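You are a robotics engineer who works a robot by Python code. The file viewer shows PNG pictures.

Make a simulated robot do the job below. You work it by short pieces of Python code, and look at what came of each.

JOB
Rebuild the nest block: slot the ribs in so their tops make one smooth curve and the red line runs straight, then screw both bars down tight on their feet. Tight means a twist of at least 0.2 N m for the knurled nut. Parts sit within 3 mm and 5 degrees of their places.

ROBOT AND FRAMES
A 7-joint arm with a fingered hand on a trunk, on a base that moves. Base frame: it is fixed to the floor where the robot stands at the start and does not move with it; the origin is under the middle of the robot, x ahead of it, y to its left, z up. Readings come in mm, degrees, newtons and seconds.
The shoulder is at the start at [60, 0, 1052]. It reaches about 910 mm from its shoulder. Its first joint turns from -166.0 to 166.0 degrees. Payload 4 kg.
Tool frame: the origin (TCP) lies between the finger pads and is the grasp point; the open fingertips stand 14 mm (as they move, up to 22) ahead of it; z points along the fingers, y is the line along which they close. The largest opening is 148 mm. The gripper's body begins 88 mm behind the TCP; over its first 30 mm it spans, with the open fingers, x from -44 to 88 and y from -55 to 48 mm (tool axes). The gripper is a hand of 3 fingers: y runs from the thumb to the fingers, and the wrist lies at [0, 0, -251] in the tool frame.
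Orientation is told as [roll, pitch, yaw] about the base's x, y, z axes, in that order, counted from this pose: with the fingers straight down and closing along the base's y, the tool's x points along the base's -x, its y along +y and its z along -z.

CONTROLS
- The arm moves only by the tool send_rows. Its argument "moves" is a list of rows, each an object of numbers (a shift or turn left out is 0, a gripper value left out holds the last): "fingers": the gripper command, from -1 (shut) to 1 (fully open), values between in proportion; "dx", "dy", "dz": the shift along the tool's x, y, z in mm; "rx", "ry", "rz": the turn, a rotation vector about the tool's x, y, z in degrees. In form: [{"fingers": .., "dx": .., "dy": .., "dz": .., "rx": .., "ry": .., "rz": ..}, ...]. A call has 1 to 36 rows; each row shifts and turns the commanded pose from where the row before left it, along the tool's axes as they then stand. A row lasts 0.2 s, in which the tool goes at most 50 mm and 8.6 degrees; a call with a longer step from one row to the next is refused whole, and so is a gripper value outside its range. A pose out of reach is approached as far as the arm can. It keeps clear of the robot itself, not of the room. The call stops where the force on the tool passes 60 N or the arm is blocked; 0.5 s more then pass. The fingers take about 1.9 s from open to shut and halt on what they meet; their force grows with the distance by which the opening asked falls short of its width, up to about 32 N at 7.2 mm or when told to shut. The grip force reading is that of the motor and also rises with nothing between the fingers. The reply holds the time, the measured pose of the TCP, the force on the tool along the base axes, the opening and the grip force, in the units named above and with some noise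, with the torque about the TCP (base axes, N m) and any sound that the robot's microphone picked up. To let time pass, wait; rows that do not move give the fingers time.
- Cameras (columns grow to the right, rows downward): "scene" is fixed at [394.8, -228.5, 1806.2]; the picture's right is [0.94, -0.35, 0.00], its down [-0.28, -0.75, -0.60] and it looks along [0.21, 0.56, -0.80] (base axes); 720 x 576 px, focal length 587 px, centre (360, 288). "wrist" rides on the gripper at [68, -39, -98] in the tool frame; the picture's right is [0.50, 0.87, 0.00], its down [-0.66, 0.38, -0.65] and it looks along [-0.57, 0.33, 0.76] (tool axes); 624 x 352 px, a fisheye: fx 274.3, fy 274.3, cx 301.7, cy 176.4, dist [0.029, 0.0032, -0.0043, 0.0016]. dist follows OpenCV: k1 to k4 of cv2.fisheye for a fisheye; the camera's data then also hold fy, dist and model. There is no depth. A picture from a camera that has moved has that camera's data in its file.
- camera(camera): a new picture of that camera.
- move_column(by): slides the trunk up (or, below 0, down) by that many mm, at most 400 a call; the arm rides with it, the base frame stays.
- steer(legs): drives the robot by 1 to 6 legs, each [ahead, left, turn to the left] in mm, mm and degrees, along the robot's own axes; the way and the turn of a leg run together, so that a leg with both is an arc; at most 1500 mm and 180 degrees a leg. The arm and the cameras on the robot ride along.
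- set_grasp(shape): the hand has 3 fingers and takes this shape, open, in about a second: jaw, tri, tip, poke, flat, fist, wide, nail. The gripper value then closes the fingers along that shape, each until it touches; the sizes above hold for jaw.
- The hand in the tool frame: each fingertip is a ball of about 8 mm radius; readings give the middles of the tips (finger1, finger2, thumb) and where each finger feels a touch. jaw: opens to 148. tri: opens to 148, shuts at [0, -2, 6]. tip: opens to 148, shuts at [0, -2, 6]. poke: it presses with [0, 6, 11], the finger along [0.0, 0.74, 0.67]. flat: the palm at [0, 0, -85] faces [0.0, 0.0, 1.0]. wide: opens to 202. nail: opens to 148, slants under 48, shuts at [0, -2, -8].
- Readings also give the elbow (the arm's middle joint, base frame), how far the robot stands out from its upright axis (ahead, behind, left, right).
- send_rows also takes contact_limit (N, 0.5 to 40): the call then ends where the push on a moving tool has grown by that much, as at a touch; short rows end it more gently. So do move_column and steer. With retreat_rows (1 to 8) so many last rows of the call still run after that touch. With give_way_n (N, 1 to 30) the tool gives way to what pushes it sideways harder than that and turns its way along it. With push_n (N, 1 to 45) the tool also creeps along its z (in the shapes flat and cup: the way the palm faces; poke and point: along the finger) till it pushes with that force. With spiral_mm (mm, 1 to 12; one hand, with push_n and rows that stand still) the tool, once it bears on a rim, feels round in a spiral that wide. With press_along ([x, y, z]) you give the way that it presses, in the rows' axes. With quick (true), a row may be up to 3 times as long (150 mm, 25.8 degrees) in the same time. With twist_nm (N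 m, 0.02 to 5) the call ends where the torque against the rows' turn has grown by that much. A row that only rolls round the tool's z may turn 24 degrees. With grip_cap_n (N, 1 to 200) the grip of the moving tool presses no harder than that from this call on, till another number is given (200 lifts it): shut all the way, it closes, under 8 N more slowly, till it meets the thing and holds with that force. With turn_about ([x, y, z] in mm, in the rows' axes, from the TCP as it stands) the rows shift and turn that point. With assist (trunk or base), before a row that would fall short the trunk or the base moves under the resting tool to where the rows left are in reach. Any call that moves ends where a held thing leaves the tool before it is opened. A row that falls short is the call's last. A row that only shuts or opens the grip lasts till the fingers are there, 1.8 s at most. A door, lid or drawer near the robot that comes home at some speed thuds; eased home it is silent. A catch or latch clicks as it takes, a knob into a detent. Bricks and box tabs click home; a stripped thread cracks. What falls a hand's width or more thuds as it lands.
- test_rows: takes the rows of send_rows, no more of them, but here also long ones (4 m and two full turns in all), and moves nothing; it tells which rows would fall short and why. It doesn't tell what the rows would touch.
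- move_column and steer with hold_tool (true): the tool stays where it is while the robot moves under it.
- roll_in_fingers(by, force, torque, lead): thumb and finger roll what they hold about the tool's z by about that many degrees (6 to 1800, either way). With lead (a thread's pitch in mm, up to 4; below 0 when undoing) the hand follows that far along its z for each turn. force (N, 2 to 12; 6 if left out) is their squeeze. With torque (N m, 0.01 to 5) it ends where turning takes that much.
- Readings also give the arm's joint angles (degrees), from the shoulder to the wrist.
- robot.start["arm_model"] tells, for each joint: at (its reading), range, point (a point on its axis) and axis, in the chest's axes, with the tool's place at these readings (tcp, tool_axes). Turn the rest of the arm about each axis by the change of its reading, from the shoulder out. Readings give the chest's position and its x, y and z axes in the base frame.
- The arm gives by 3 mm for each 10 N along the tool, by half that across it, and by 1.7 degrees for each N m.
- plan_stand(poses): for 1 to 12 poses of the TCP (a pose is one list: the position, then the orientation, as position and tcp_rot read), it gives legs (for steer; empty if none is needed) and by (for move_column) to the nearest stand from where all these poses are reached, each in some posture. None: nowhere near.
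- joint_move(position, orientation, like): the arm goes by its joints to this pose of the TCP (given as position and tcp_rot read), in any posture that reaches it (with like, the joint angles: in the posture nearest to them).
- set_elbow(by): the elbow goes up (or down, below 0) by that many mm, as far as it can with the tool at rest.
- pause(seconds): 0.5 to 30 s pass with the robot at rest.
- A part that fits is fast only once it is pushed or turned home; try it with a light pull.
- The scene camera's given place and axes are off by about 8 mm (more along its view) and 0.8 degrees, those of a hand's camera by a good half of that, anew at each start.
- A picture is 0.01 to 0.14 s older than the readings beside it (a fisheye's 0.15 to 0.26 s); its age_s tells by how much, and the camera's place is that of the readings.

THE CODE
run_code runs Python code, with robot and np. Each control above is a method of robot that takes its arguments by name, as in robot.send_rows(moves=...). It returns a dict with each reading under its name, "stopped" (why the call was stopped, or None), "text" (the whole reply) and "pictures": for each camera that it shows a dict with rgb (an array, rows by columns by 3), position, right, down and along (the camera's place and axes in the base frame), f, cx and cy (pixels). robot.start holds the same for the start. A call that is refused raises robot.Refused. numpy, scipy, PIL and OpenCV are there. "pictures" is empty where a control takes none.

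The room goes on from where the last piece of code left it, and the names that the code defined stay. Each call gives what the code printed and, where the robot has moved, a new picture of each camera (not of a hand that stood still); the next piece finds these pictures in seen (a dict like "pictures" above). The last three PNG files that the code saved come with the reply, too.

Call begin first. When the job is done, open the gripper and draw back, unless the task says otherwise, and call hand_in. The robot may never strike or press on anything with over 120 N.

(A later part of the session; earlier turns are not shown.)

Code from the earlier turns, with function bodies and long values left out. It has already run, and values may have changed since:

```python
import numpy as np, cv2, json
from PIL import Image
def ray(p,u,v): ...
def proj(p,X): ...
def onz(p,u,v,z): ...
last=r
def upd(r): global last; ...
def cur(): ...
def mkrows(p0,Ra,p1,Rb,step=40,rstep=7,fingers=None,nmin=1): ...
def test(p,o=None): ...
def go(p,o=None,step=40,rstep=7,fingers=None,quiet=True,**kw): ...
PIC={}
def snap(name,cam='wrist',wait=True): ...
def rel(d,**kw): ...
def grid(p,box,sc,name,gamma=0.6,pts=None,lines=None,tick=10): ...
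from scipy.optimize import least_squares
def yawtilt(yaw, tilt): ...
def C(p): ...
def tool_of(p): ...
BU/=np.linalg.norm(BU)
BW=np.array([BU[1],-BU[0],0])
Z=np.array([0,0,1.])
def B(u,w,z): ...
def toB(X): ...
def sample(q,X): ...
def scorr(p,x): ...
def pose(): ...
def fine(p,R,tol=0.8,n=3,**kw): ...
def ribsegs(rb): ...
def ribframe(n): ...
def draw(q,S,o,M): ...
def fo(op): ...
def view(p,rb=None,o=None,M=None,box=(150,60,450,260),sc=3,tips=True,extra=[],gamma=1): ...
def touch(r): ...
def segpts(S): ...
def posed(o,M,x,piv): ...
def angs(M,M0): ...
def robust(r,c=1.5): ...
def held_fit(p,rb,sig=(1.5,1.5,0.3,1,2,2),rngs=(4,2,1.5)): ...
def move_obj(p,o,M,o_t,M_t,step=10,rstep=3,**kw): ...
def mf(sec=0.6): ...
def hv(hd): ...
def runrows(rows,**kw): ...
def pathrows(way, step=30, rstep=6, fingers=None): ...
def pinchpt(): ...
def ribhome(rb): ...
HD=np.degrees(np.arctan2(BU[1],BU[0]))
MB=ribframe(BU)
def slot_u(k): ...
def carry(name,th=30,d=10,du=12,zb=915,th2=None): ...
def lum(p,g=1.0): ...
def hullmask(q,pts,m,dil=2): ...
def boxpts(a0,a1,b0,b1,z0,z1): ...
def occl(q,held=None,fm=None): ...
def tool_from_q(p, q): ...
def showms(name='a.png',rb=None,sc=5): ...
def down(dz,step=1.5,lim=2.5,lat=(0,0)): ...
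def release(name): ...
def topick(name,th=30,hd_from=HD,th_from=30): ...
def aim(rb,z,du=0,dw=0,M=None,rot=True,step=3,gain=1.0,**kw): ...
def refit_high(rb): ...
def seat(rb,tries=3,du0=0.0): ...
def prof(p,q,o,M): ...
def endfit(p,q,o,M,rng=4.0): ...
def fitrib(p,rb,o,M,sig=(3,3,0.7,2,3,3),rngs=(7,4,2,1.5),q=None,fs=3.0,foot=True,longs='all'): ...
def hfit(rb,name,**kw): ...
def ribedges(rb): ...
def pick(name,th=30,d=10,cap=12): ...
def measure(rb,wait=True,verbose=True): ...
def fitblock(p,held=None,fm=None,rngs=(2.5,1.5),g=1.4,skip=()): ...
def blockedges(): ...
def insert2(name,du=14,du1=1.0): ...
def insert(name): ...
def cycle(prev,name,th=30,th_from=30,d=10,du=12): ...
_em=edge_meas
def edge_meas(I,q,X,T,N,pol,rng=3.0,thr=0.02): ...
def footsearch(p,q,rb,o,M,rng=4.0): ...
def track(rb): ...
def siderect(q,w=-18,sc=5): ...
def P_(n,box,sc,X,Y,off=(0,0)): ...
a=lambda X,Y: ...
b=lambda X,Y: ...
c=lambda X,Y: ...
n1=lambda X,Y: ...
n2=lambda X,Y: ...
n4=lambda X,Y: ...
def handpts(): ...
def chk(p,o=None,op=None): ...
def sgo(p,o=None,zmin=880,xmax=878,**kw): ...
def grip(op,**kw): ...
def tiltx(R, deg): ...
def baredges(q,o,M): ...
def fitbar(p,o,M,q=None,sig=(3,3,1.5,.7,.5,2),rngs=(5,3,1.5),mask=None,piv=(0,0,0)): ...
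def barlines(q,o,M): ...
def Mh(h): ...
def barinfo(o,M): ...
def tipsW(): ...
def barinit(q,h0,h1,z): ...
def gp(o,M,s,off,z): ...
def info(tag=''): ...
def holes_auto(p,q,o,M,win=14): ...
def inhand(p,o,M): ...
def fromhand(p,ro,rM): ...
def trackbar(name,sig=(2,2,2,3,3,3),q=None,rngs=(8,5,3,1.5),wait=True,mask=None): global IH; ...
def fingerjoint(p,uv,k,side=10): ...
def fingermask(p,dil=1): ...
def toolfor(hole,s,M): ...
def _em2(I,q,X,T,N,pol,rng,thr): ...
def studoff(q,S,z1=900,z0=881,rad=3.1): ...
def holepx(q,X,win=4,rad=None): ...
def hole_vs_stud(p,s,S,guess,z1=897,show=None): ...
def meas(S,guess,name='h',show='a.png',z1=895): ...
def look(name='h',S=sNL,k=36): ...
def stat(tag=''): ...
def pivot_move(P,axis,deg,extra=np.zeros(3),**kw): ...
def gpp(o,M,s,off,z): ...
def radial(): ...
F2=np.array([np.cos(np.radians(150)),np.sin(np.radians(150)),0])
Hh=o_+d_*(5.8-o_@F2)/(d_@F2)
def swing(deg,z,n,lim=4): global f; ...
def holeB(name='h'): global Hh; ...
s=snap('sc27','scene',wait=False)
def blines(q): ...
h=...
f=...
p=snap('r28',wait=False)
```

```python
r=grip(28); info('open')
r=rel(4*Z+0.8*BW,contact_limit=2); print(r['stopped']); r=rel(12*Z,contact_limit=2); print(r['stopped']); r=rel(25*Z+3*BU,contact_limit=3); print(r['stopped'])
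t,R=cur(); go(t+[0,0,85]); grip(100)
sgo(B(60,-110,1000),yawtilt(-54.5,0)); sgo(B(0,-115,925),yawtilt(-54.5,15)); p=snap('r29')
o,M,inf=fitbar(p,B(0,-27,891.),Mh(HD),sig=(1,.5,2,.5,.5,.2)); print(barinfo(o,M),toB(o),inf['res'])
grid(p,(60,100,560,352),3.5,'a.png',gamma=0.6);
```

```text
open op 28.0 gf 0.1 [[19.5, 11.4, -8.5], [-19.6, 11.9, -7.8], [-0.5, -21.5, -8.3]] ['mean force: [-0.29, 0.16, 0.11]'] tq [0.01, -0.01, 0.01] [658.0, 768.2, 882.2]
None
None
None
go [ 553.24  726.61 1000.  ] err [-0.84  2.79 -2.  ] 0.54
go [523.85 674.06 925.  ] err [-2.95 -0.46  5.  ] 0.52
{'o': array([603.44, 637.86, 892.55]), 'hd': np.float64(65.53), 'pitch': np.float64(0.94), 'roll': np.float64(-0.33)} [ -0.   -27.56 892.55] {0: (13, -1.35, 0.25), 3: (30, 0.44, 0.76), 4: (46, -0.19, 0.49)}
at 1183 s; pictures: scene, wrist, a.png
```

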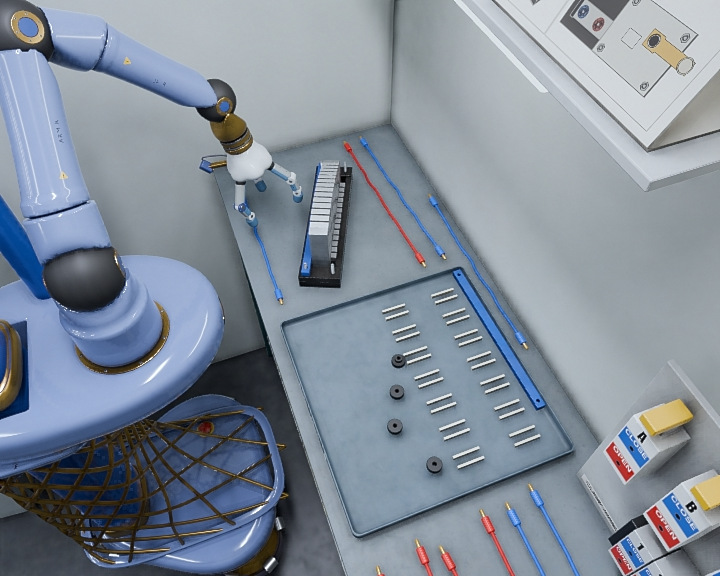

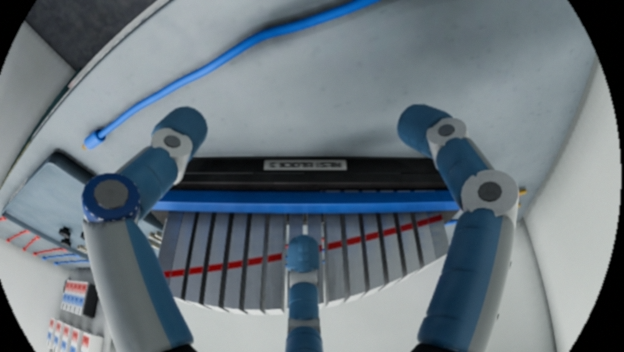

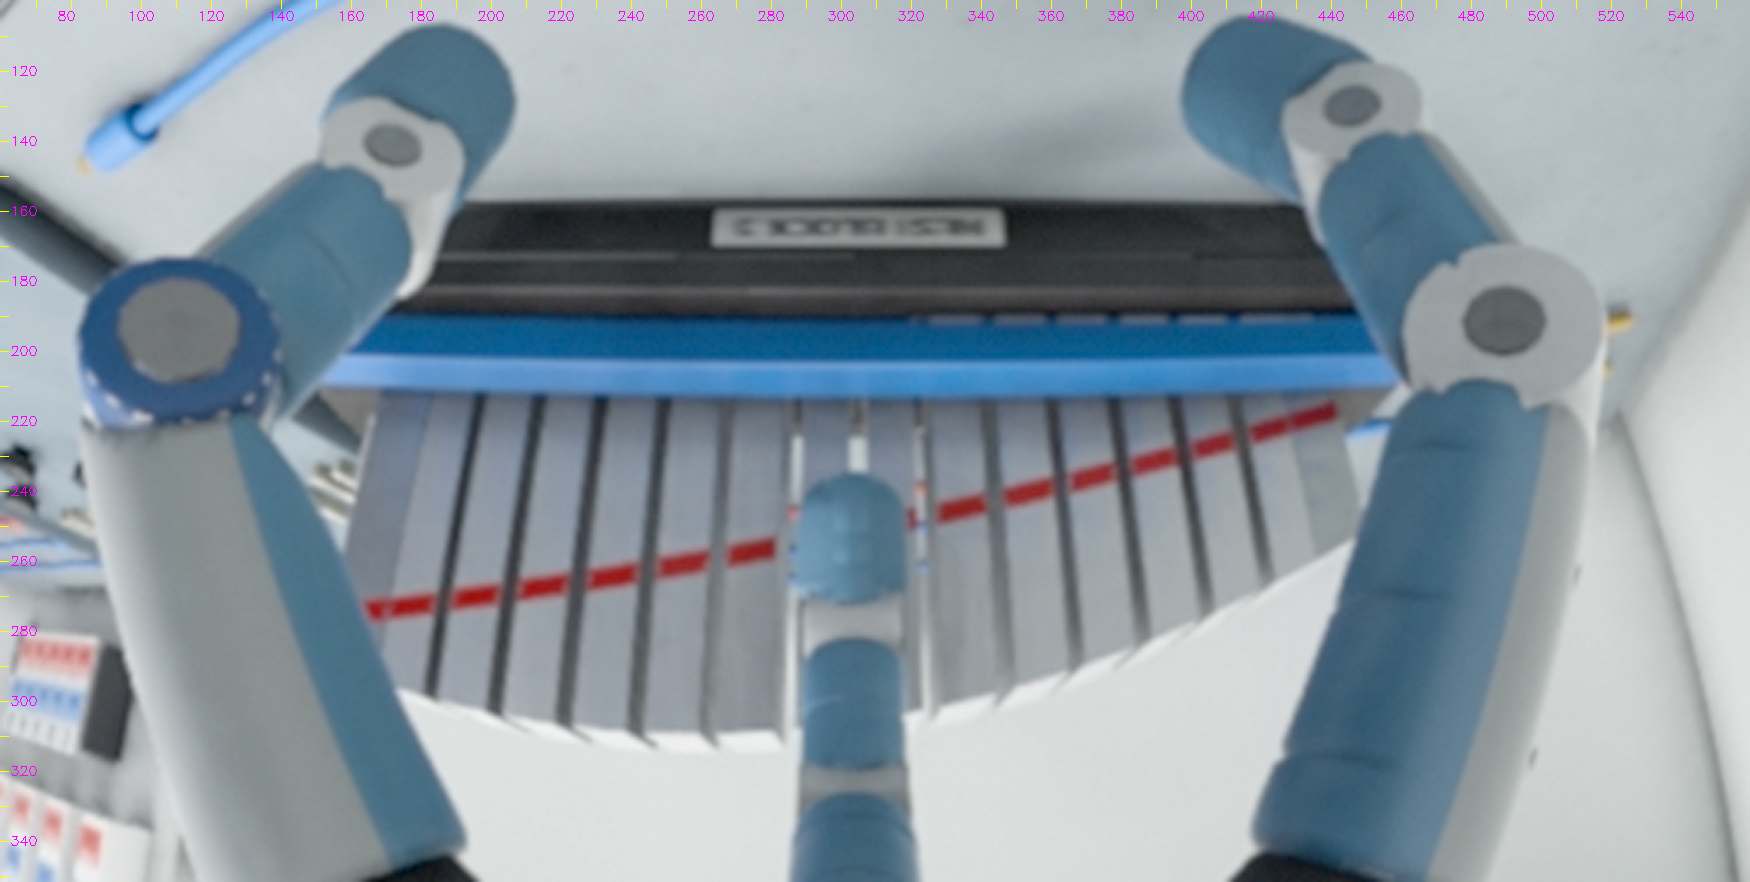

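```python
grip(120)
sgo(B(105,-105,915),yawtilt(-54.5,18),zmin=865); p=snap('r30')
o,M,inf=fitbar(p,o,M,sig=(1,.5,2,.5,.5,.2)); print(barinfo(o,M),toB(o),inf['res'])
grid(p,(170,130,440,300),6,'a.png',gamma=0.55);
```

```text
go [576.42 765.5  915.  ] err [-2.12 -0.5  -1.3 ] 0.59
{'o': array([603.04, 636.67, 894.45]), 'hd': np.float64(65.74), 'pitch': np.float64(0.21), 'roll': np.float64(-3.81)} [ -1.25 -27.44 894.45] {0: (37, -0.41, 0.48), 1: (5, 0.13, 0.57), 2: (3, 0.31, 0.42), 3: (41, -0.17, 0.26), 4: (4, -1.15, 0.21), 5: (5, 0.02, 0.49), 6: (3, 0.33, 0.11), 99: (2, -0.1, 0.46), 101: (4, 0.54, 0.47)}
at 1186 s; pictures: scene, wrist, a.png
```

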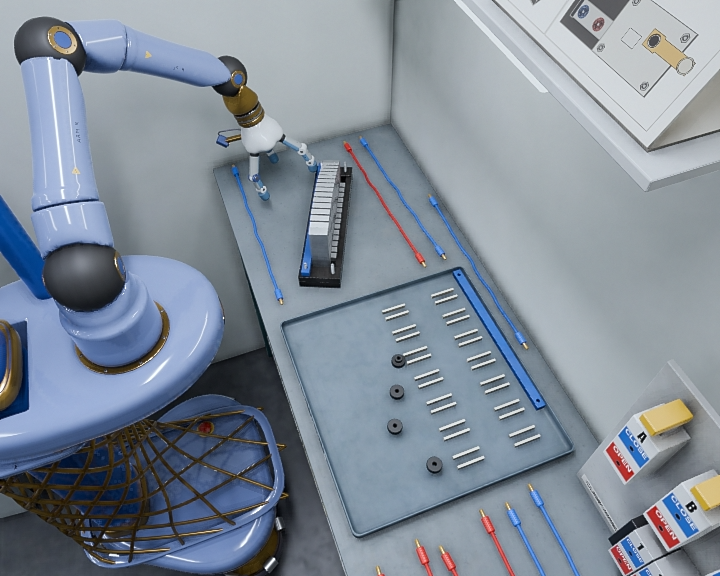

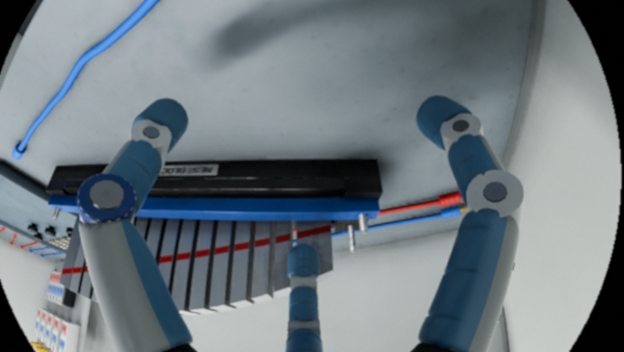

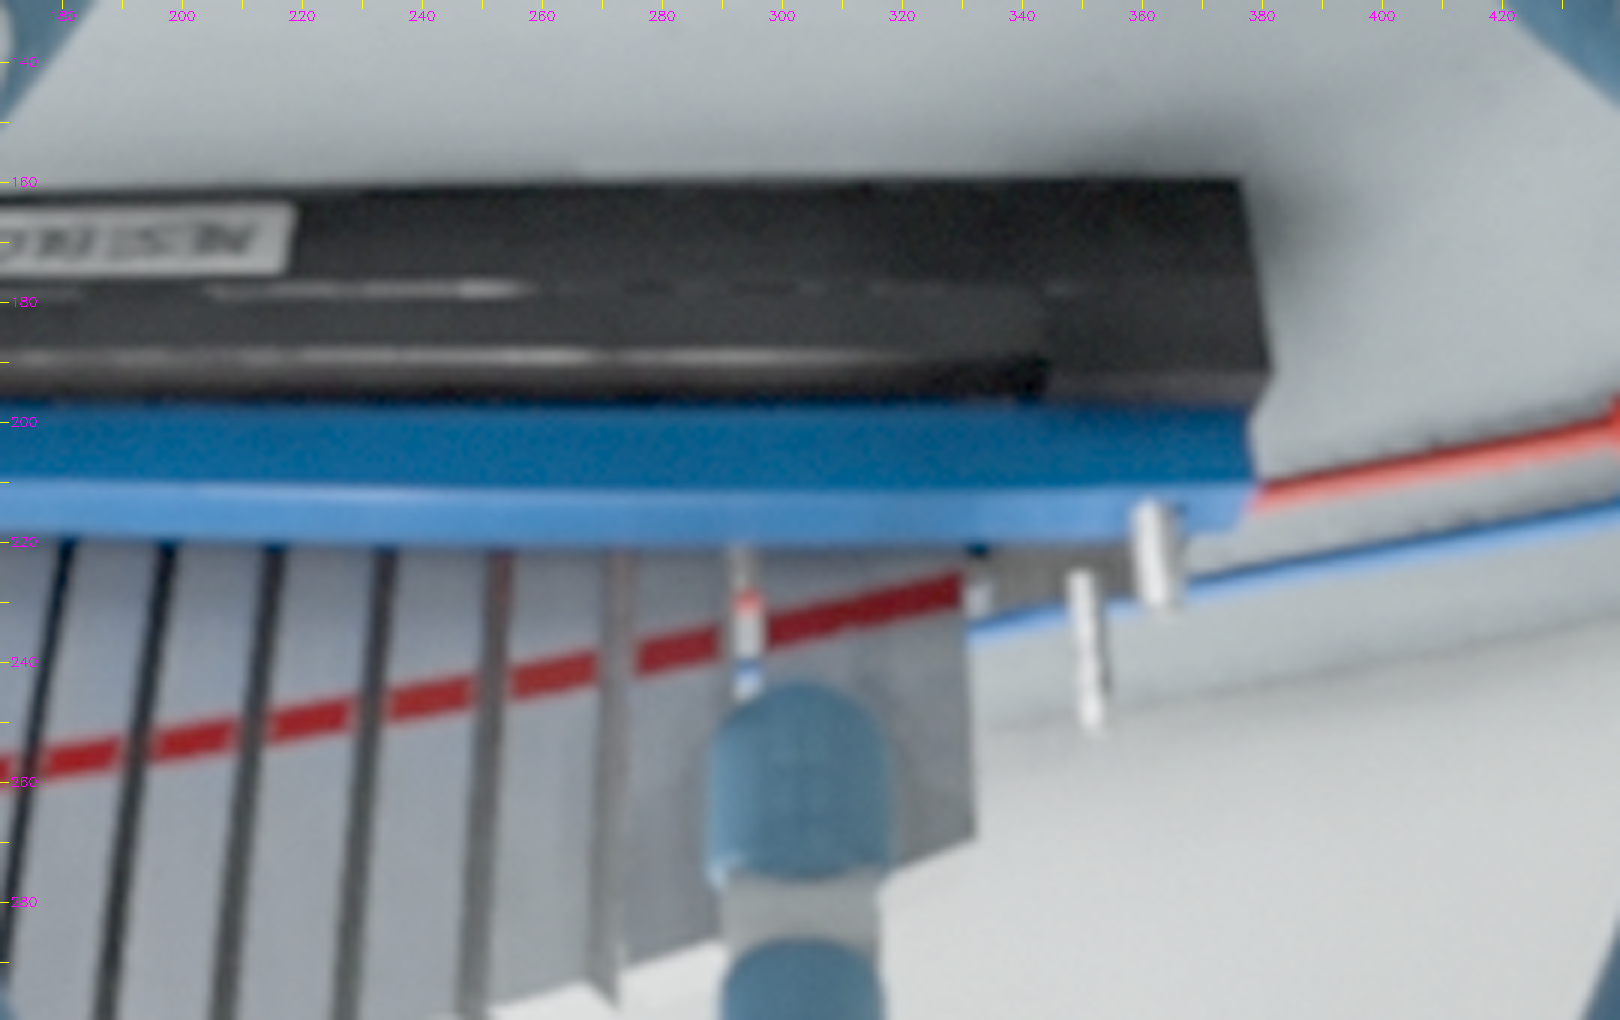

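```python
def sidestrip(q,w,u0=-175,u1=175,z0=845,z1=915,sc=5,gamma=0.5):
    U,Zz=np.meshgrid(np.arange(u0,u1,1/sc),np.arange(z1,z0,-1/sc))
    im=(255*(sample(q,B(U,np.full(U.shape,float(w)),Zz))/255.)**gamma).astype(np.uint8).copy()
    for z in(851.5,881,891):
        y=int((z1-z)*sc)
        for x in range(0,im.shape[1],60): cv2.line(im,(x,y),(x+10,y),(0,255,0),1)
    return im
sgo(B(-70,-112,915),yawtilt(-54.5,18),zmin=865); p=snap('r31')
Image.fromarray(np.vstack([sidestrip(C(PIC[n]),-35) for n in['r29','r30','r31']])).save('a.png')
grid(p,(130,130,400,300),6,'b.png',gamma=0.55);
```

```text
go [497.6 609.1 915. ] err [ 3.9 -2.6 -1.3] 0.27
at 1188 s; pictures: scene, wrist, a.png, b.png
```

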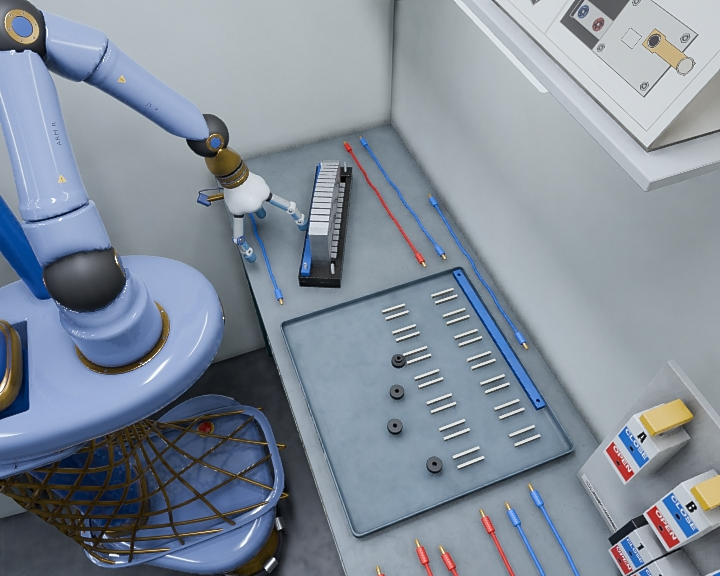

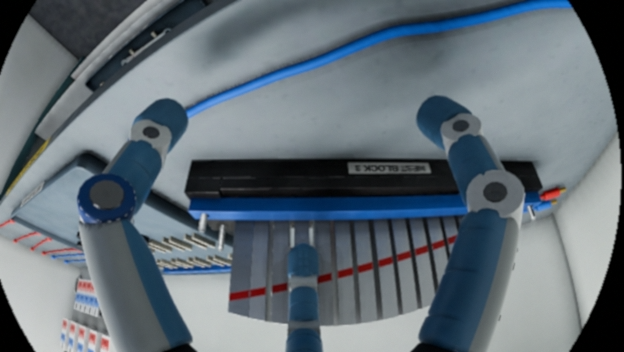

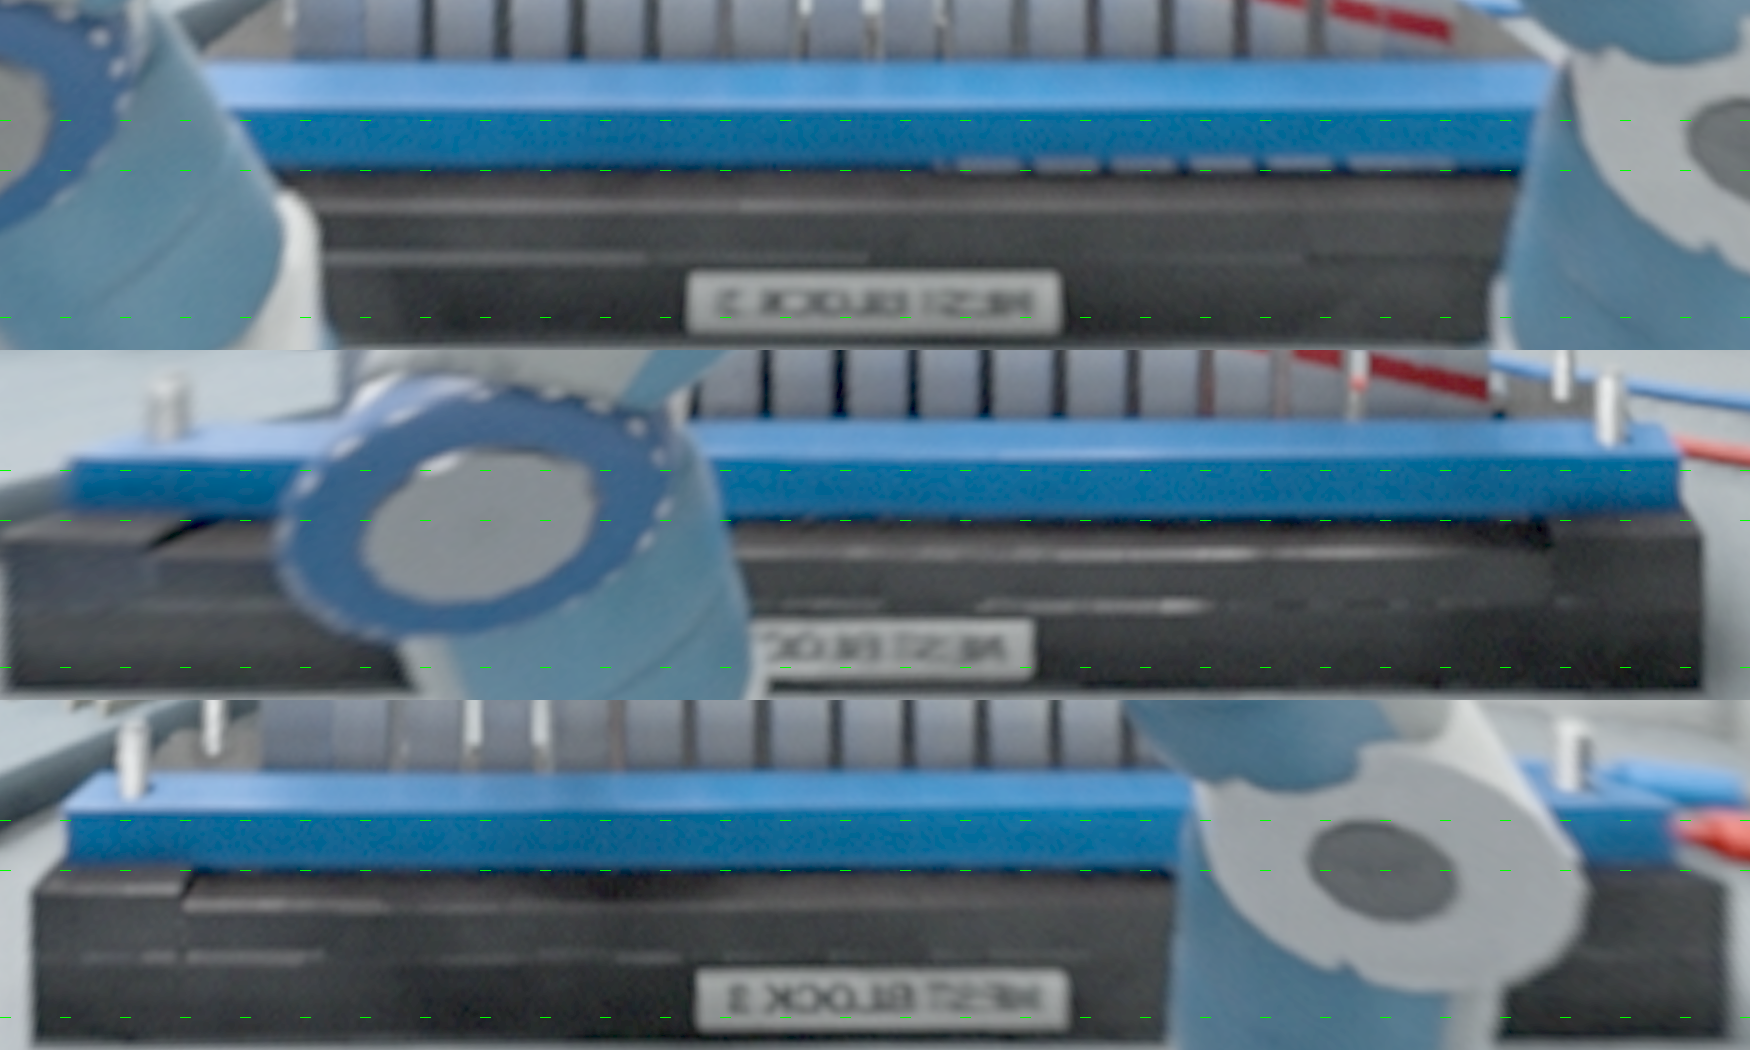

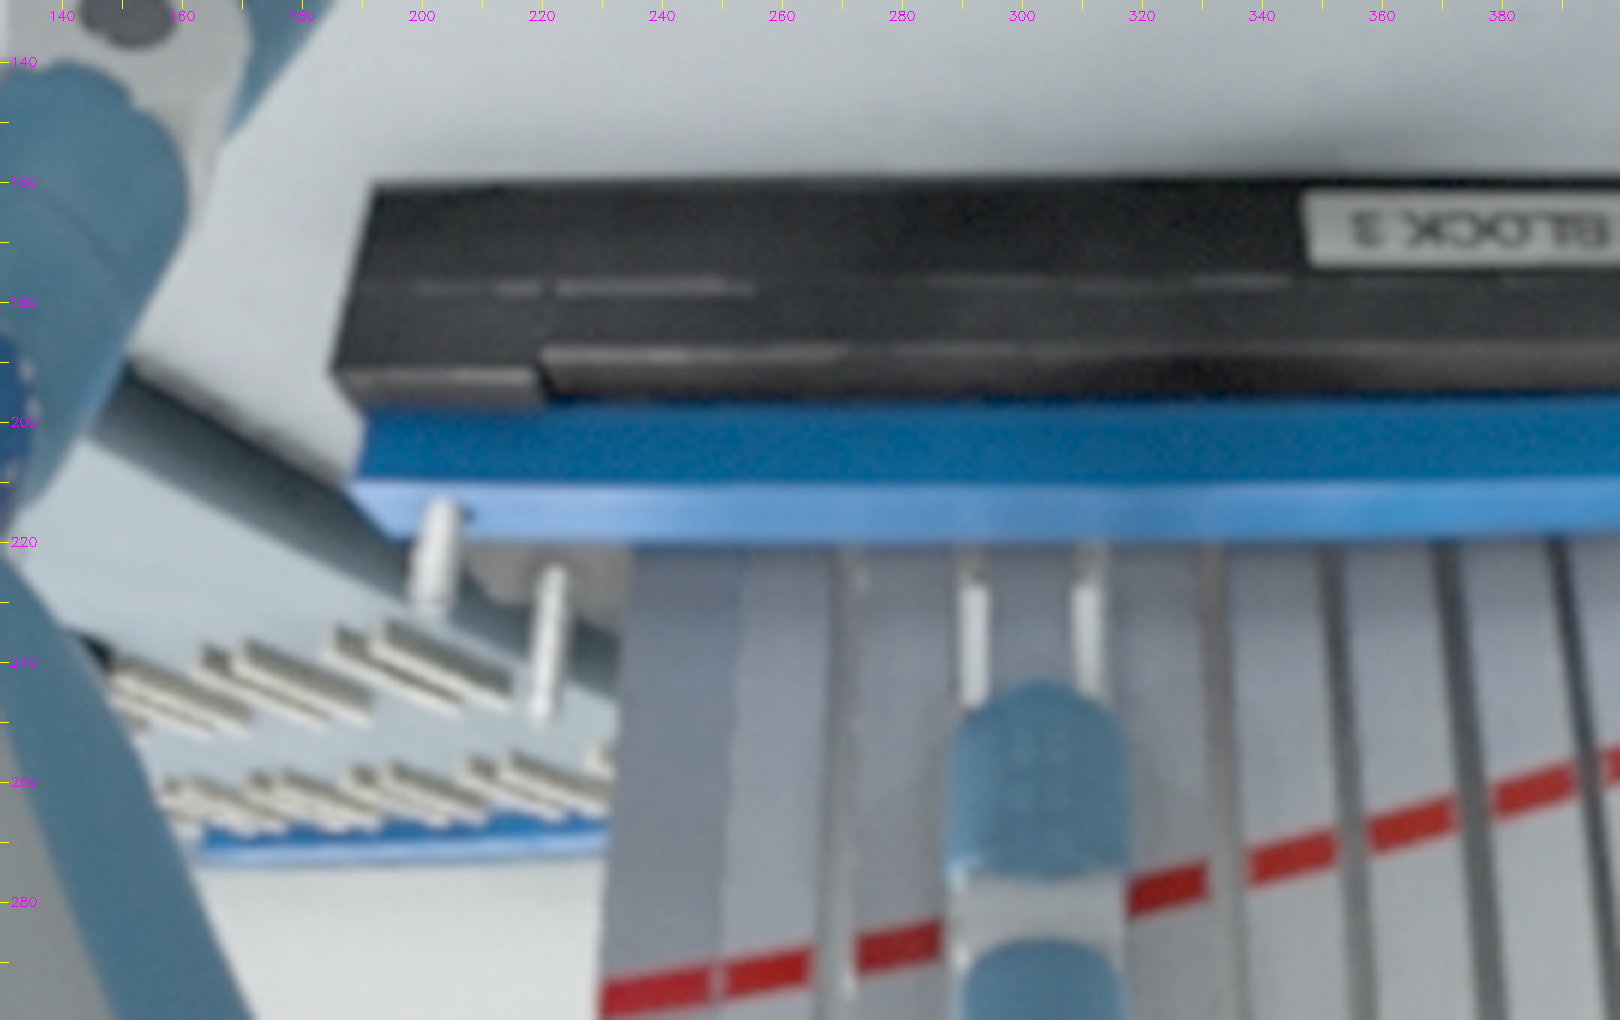

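```python
t,R=cur(); go(t-25*BW+[0,0,30]); sgo(B(-70,-135,1050),yawtilt(-54.5,0)); grip(42)
sgo([600,480,1060],yawtilt(-90,0))
r=upd(robot.steer(legs=[[0,-192,0]])); print(r['stopped'],r['robot x, y, heading'],r['position'],r['stands out'])
R=yawtilt(-89.5,0)
print(test([826,235,865],R)); print(test([812,229,853],R))
sgo([760,240,960],R); sgo([815,240,905],R); p=snap('r32')
o,M,inf=fitbar(p,np.array([833.6,243.1,865.3]),Mh(90.5),sig=(3,3,.5,.2,.2,1),rngs=(6,3,1.5)); print(barinfo(o,M),inf['res'])
grid(p,(120,0,520,352),3.5,'a.png',gamma=0.7,lines=barlines(C(p),o,M)); print(last['joint angles'])
```

```text
go [478.64 616.95 943.4 ] err [ 2.46 -2.45  1.1 ] 0.3
go [ 476.66  618.62 1050.  ] err [ 0.04  1.58 -3.6 ] 0.22
go [ 600.  480. 1060.] err [2.6 0.6 0. ] 0.82
None [132.7, 239.4, -0.3] [600.8, 286.3, 1059.6] [518.0, 314.0, 334.0, 300.0]
every row is in reach
fingertips at the last pose, as now bent (base frame): [[840.0, 261.0, 872.0], [840.0, 211.0, 872.0], [797.0, 236.0, 872.0]]
every row is in reach
fingertips at the last pose, as now bent (base frame): [[826.0, 255.0, 860.0], [826.0, 205.0, 860.0], [783.0, 230.0, 860.0]]
{'o': array([831.72, 249.89, 869.2 ]), 'hd': np.float64(90.64), 'pitch': np.float64(0.12), 'roll': np.float64(-0.47)} {0: (49, -0.59, 0.18), 1: (5, 0.07, 0.22), 2: (3, 0.2, 0.13), 3: (50, -0.21, 0.15), 4: (50, -0.05, 0.08), 99: (12, -0.53, 0.31)}
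[-19.4, 68.4, -48.9, 52.4, 46.8, 74.9, -20.1]
at 1199 s; pictures: scene, wrist, a.png
```

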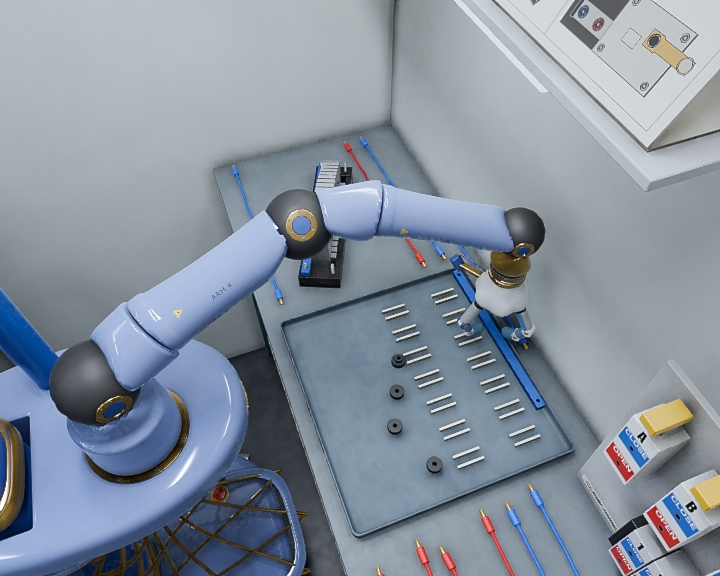

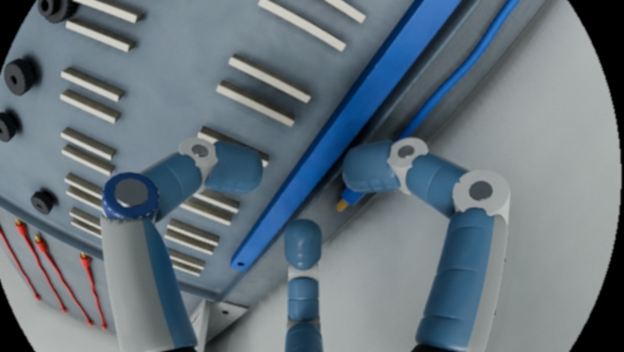

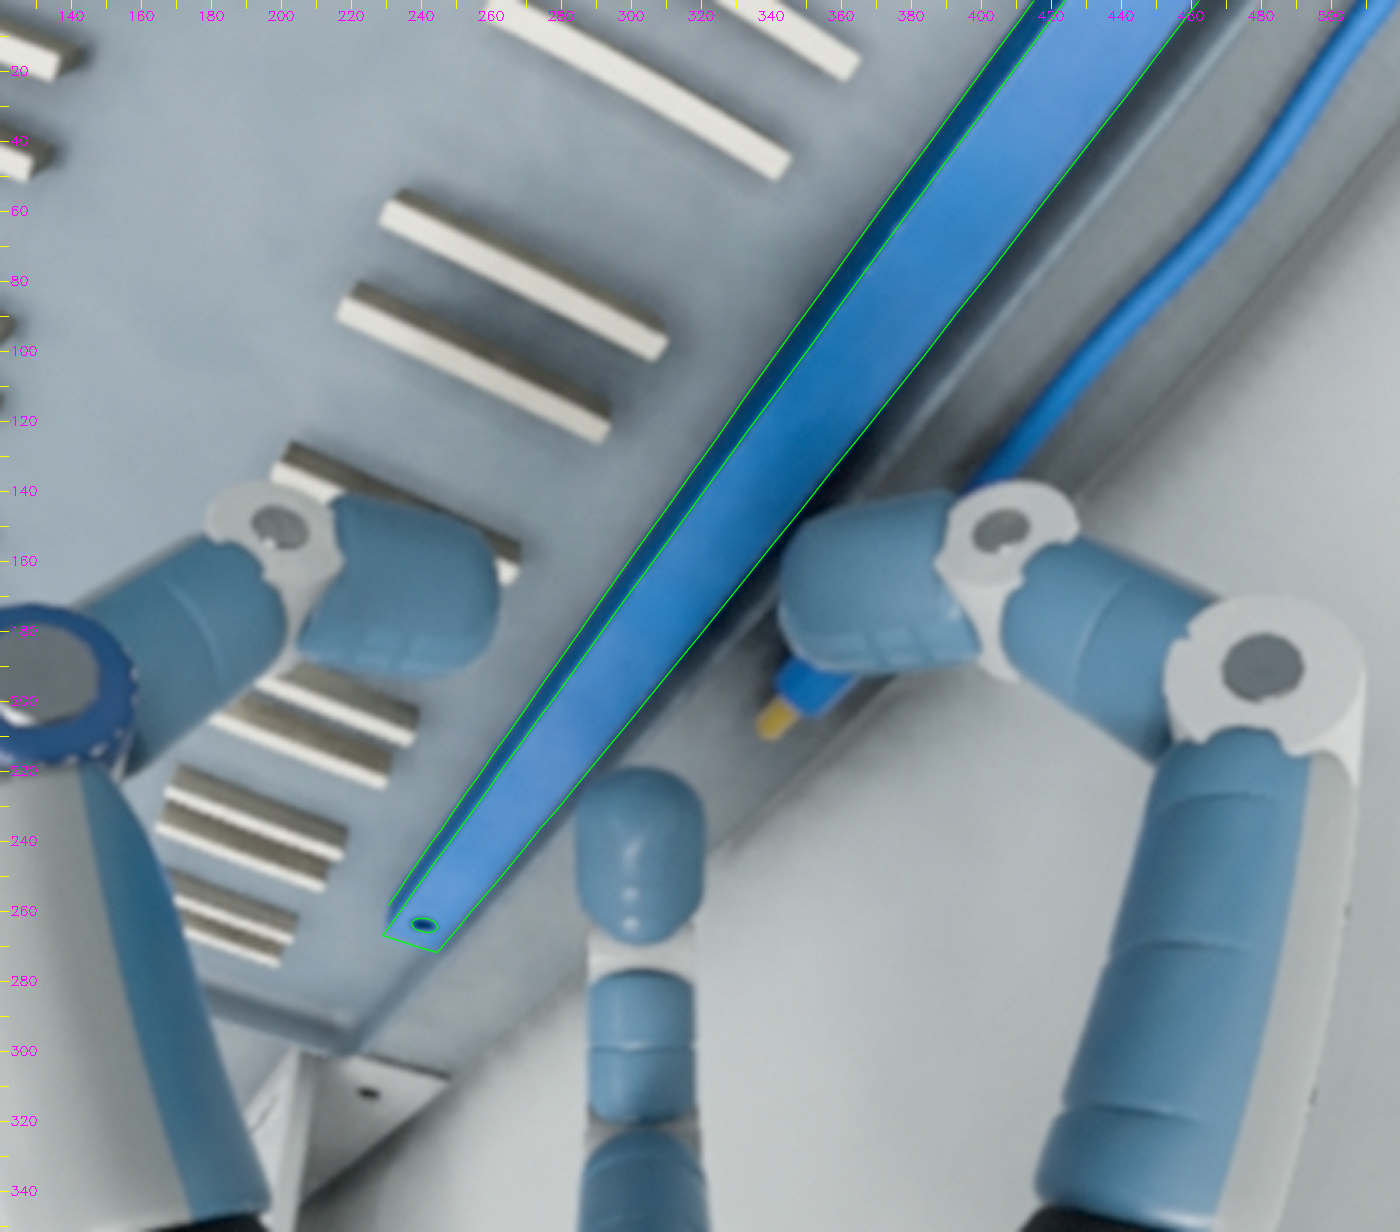

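```python
def fitbar(p,o,M,q=None,sig=(3,3,1.5,.7,.5,2),rngs=(5,3,1.5),mask=None,piv=(0,0,0),skip=()):
    q=C(p) if q is None else q; im=(p['rgb']/255.); piv=np.array(piv,float)
    Ib=(im[...,2]-im[...,0])/(im[...,2]+0.15); Ig=im[...,2]**1.0*0.5+im[...,1]*0.5
    fm=fingermask(p) if mask is None else mask; x=np.zeros(6); sig=np.array(sig,float)
    for rng in rngs:
        o2,M2=posed(o,M,x,piv); X,T,N,P,G=baredges(q,o2,M2); W=o2+X@M2.T
        uv=np.round(proj(q,W)).astype(int); v=(uv[:,0]>8)&(uv[:,0]<616)&(uv[:,1]>3)&(uv[:,1]<348)&(np.hypot(uv[:,0]-302,uv[:,1]-176)<305)&(np.abs(T[:,2])<0.5)&~np.isin(G,skip)
        v[v]=fm[uv[v,1],uv[v,0]]==0; X,T,N,P,G,W=X[v],T[v],N[v],P[v],G[v],W[v]
        m1,n,ok1,b1=_em(Ib,q,W,T@M2.T,N@M2.T,np.ones(len(X)),rng,0.02)
        m2,n,ok2,b2=_em(Ig,q,W,T@M2.T,N@M2.T,np.ones(len(X)),min(rng,2.5),0.02)
        m=np.where((P==1)[:,None],m1,m2); ok=np.where(P==1,ok1,ok2); bias=np.where(P==1,0.3,np.where(P==3,0.55,0.05)); sg=np.where(P==1,0.7,0.35)
        def f(x):
            o2,M2=posed(o,M,x,piv); return np.r_[robust((np.sum((proj(q,o2+X@M2.T)-m)*n,1)+bias)/sg)[ok],x/sig]
        x=least_squares(f,x).x
    o2,M2=posed(o,M,x,piv); res=np.sum((proj(q,o2+X@M2.T)-m)*n,1)+bias
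    return o2,M2,dict(x=x,res={int(g):(int(np.sum(ok&(G==g))),round(float(np.median(res[ok&(G==g)])),2)) for g in sorted(set(G[ok]))},pts=m[ok])
o,M,inf=fitbar(p,np.array([833.6,243.1,865.3]),Mh(90.5),sig=(3,3,.1,.2,.05,1),rngs=(6,3,1.5)); print(barinfo(o,M),inf['res']); bar2=(o,M)
q=C(p); g=lambda X,Y,z:onz(*P_('r32',(120,0),3.5,X,Y),z)
print('rail ends',g(662,348,863),g(603,430,863),g(517,572,863),g(412,737,863),g(385,782,863),g(785,168,863))
print('rim',g(1100,175,864),g(930,395,864),g(700,680,864))
print('lead',g(1240,200,856),g(775,718,858))
```

```text
{'o': array([833.28, 244.21, 865.36]), 'hd': np.float64(90.59), 'pitch': np.float64(-0.0), 'roll': np.float64(-0.41)} {0: (44, -0.89), 1: (5, 0.22), 3: (51, -0.14), 4: (51, 0.14), 99: (12, 0.07)}
rail ends [806.21 264.73 863.  ] [805.5  247.25 863.  ] [806.24 213.77 863.  ] [805.78 161.97 863.  ] [805.81 144.22 863.  ] [806.33 298.69 863.  ]
rim [846.45 326.26 864.  ] [847.65 281.16 864.  ] [849.44 208.3  864.  ]
lead [875.11 340.67 856.  ] [873.43 202.09 858.  ]
at 1199 s; pictures: none, as the robot has not moved
```

```python
R=yawtilt(-89.4,0); print(test([829,244,864],R))
go([828.5,244,875],R,step=10); t,Rt,p=fine(np.array([828.5,244,870]),R)
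r=go([828.5,244,860],R,step=2,contact_limit=2.5); info('touch'); print(tipsW())
t,R0=cur(); rows=mkrows(t,R0,t+[-6,-3,0],R0,step=1.5)
r=upd(robot.send_rows(moves=rows,push_n=4)); print(r['stopped']); info('drag1')
p=snap('r33',wait=False); o,M,inf=fitbar(p,bar2[0]+[-3,-1,0],bar2[1],sig=(3,3,.1,.2,.05,1),rngs=(8,5,3,1.5)); print(barinfo(o,M),inf['res'])
grid(p,(120,0,520,352),3,'a.png',gamma=0.7,lines=barlines(C(p),o,M));
```

```text
every row is in reach
fingertips at the last pose, as now bent (base frame): [[841.0, 266.0, 870.0], [841.0, 216.0, 870.0], [798.0, 241.0, 870.0]]
go [828.5 244.  875. ] err [-1.1 -0.7 -2.2] 0.45
STOPPED: stopped in row 3: the force on the tool changed by as much as was asked; the commanded pose now lies on the row's line, as far along as the tool got
touch op 41.1 gf 0.0 [[24.4, 14.1, -8.2], [-25.9, 14.8, -8.2], [-0.4, -29.1, -8.4]] ['mean force: [0.3, 1.0, 3.01]', 'touch: [[19.9, 15.8, 0.7], [-20.2, 14.4, -0.7], -]'] tq [0.0, -0.04, 0.01] [832.2, 243.4, 870.3]
[[845.89 267.97 878.68]
 [847.38 217.69 878.42]
 [803.08 242.5  878.6 ]]
None
drag1 op 41.4 gf 0.1 [[25.4, 13.9, -8.0], [-25.3, 12.9, -8.3], [-0.4, -29.1, -8.4]] ['mean force: [-0.03, -0.03, 2.26]', 'touch: [[26.6, 20.1, 0.1], [-25.4, 19.7, -1.1], -]'] tq [0.01, -0.09, 0.0] [826.5, 239.8, 869.3]
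{'o': array([833.77, 243.65, 865.49]), 'hd': np.float64(90.59), 'pitch': np.float64(-0.01), 'roll': np.float64(-0.56)} {0: (38, -0.75), 1: (5, -0.05), 3: (51, -0.07), 4: (51, -0.12), 99: (12, 0.31)}
at 1206 s; pictures: scene, wrist, a.png
```

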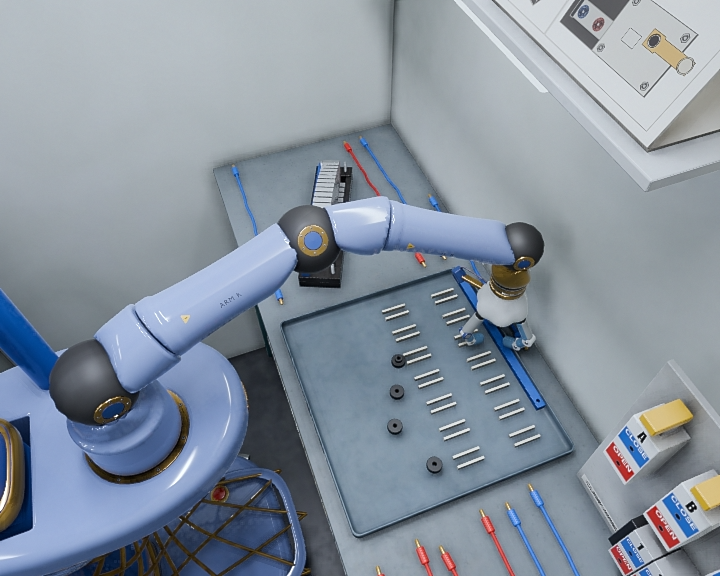

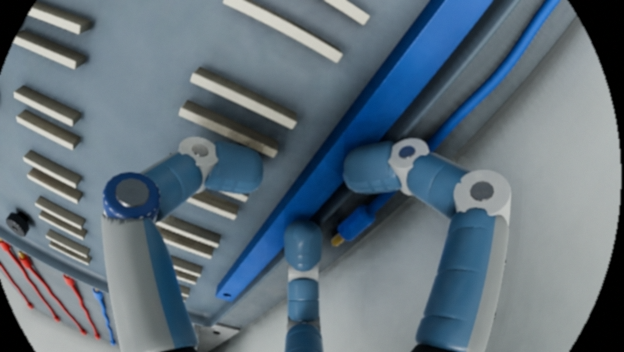

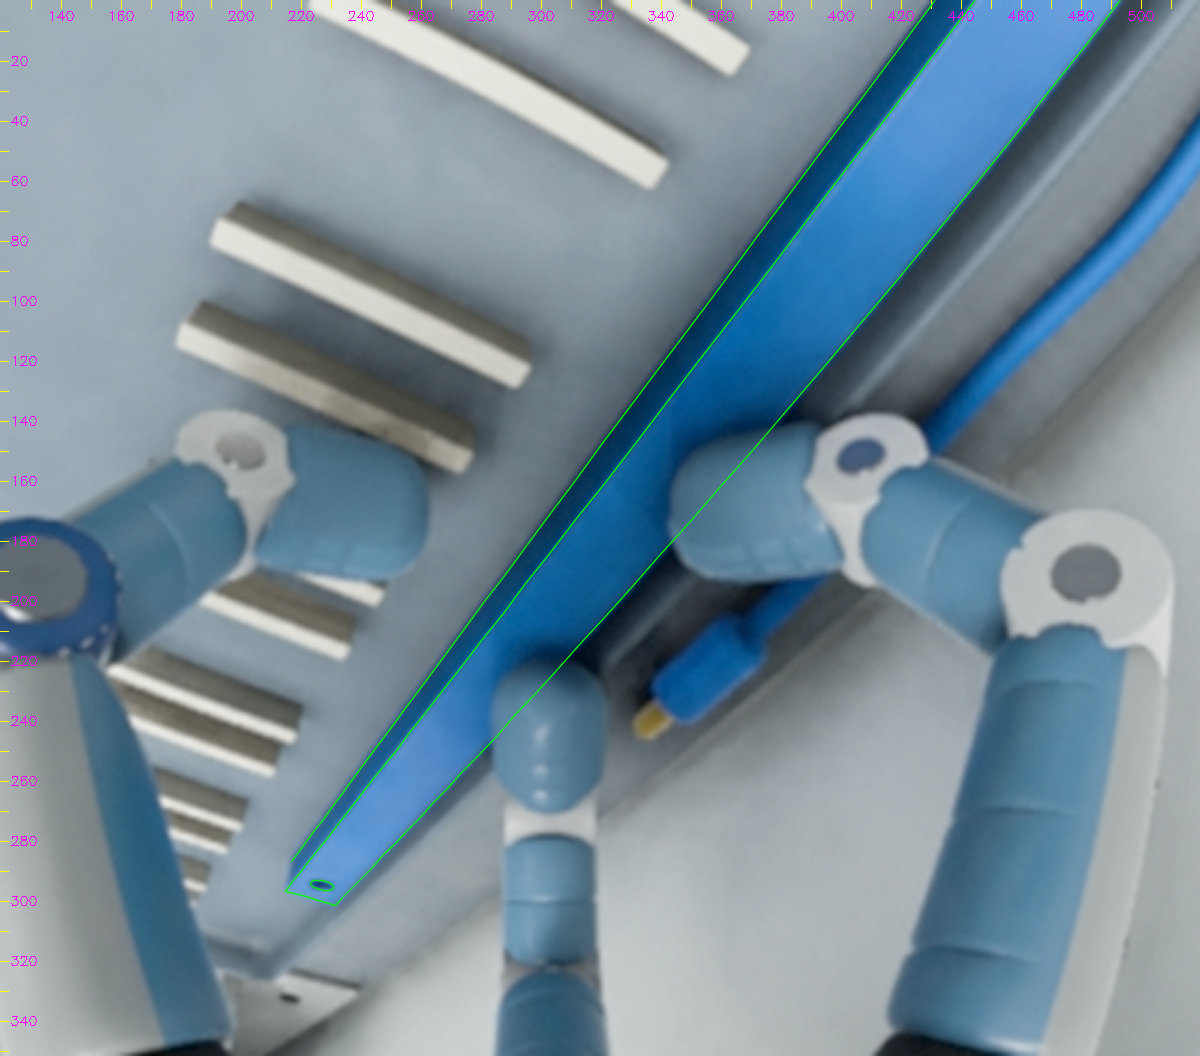

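```python
t,R0=cur(); rows=mkrows(t,R0,t+[-5,-1,0],R0,step=1.0)+[dict()]*6
r=upd(robot.send_rows(moves=rows,push_n=4)); print(r['stopped']); info('drag2')
t,R0=cur(); rows=mkrows(t,R0,t+[-7,-4,0],R0,step=1.0)
r=upd(robot.send_rows(moves=rows,push_n=5)); print(r['stopped']); info('drag3')
p=snap('r33',wait=False)
def findbar(p,o,M,z=865.3,dx=np.arange(-20,5,3.)):
    best=None
    for d in dx:
        o2,M2,inf=fitbar(p,np.r_[o[0]+d,o[1],z],M,sig=(6,3,.1,.2,.05,1.5),rngs=(5,3,1.5)); n=sum(v[0] for v in inf['res'].values() if abs(v[1])<0.5)
        if best is None or n>best[0]: best=(n,o2,M2,inf)
    return best[1:]
o,M,inf=findbar(p,*bar2); print(barinfo(o,M),inf['res'])
grid(p,(120,0,520,352),3,'a.png',gamma=0.7,lines=barlines(C(p),o,M));
```

```text
None
drag2 op 40.9 gf 0.2 [[25.4, 13.9, -8.0], [-25.3, 12.9, -8.3], [-0.4, -29.1, -8.4]] ['mean force: [-4.62, 1.31, 4.9]', 'touch: [[28.5, 21.1, -3.1], [-27.0, 20.3, -2.7], -]'] tq [0.02, -0.1, -0.01] [825.2, 234.8, 866.5]
None
drag3 op 41.7 gf 0.0 [[24.5, 15.7, -7.7], [-26.4, 15.1, -7.9], [-0.4, -29.1, -8.4]] ['mean force: [-5.6, -1.43, 4.73]', 'touch: [[27.2, 21.3, -2.6], [-27.3, 21.1, -3.0], -]'] tq [-0.02, -0.13, -0.11] [832.2, 237.9, 866.8]
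{'o': array([841.12, 242.31, 865.38]), 'hd': np.float64(90.76), 'pitch': np.float64(-0.02), 'roll': np.float64(-0.44)} {0: (24, -0.77), 1: (5, -0.15), 3: (51, -0.02), 4: (50, -0.06), 99: (12, 0.33)}
at 1213 s; pictures: scene, wrist, a.png
```

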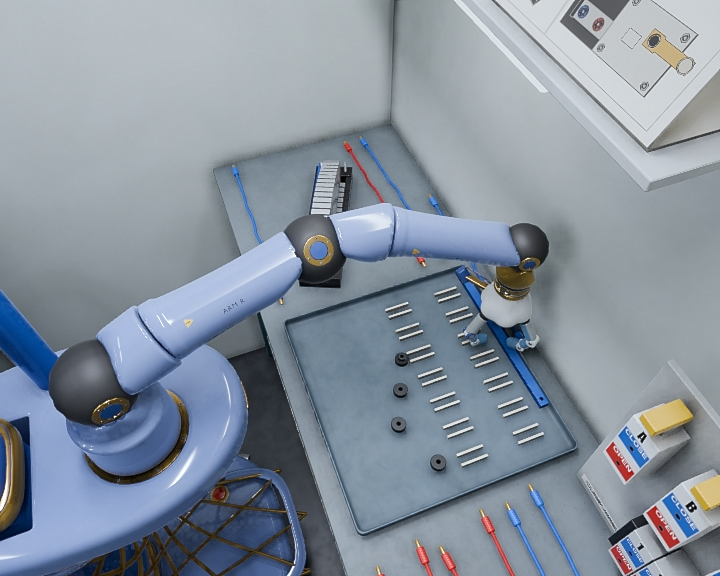

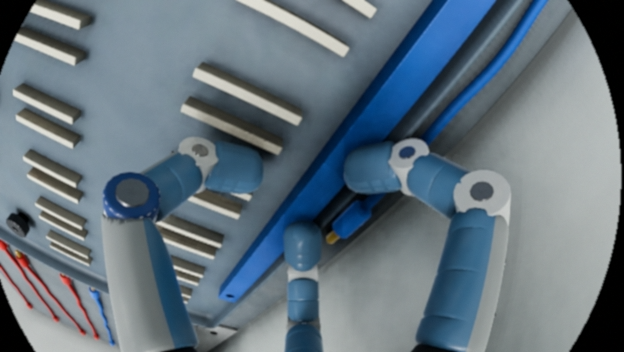

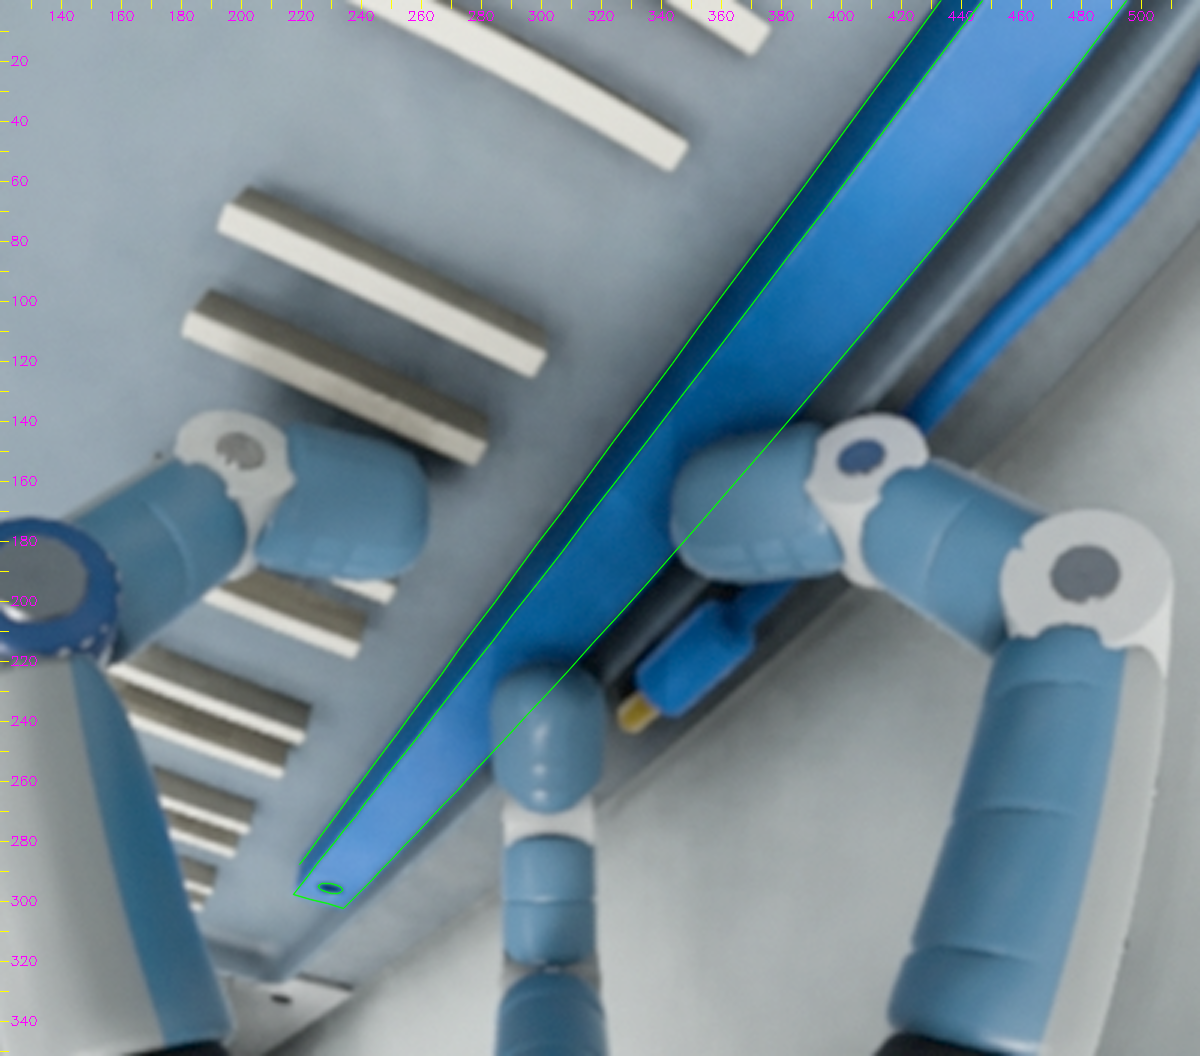

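```python
r=rel([-3,0,4]); r=rel([-8,0,20]); stat()
sgo([790,242,930],yawtilt(-89.3,0)); p=snap('r34')
o,M,inf=findbar(p,o,M,dx=[-3,0,3]); print(barinfo(o,M),inf['res']); bar2=(o,M)
grid(p,(120,0,520,352),3,'a.png',gamma=0.7,lines=barlines(C(p),o,M));
go([760,242,950]); r=upd(robot.set_grasp(shape='poke')); print(r['fingertips'],r['opening'])
```

```text
F [-0.04  0.01 -0.2 ] tq [-0.01, 0.01, -0.02] [833.2, 249.6, 888.0] gf 0.1
Traceback (most recent call last):
  File "code121", line 2, in <module>
    sgo([790,242,930],yawtilt(-89.3,0)); p=snap('r34')
    ~~~^^^^^^^^^^^^^^^^^^^^^^^^^^^^^^^^
  File "code78", line 14, in sgo
    if lo<zmin or hx>xmax: raise Exception(f'path too close: low {lo:.1f} xmax {hx:.1f}')
                           ^^^^^^^^^^^^^^^^^^^^^^^^^^^^^^^^^^^^^^^^^^^^^^^^^^^^^^^^^^^^^^
Exception: path too close: low 886.6 xmax 894.6
at 1215 s; pictures: scene, wrist
```

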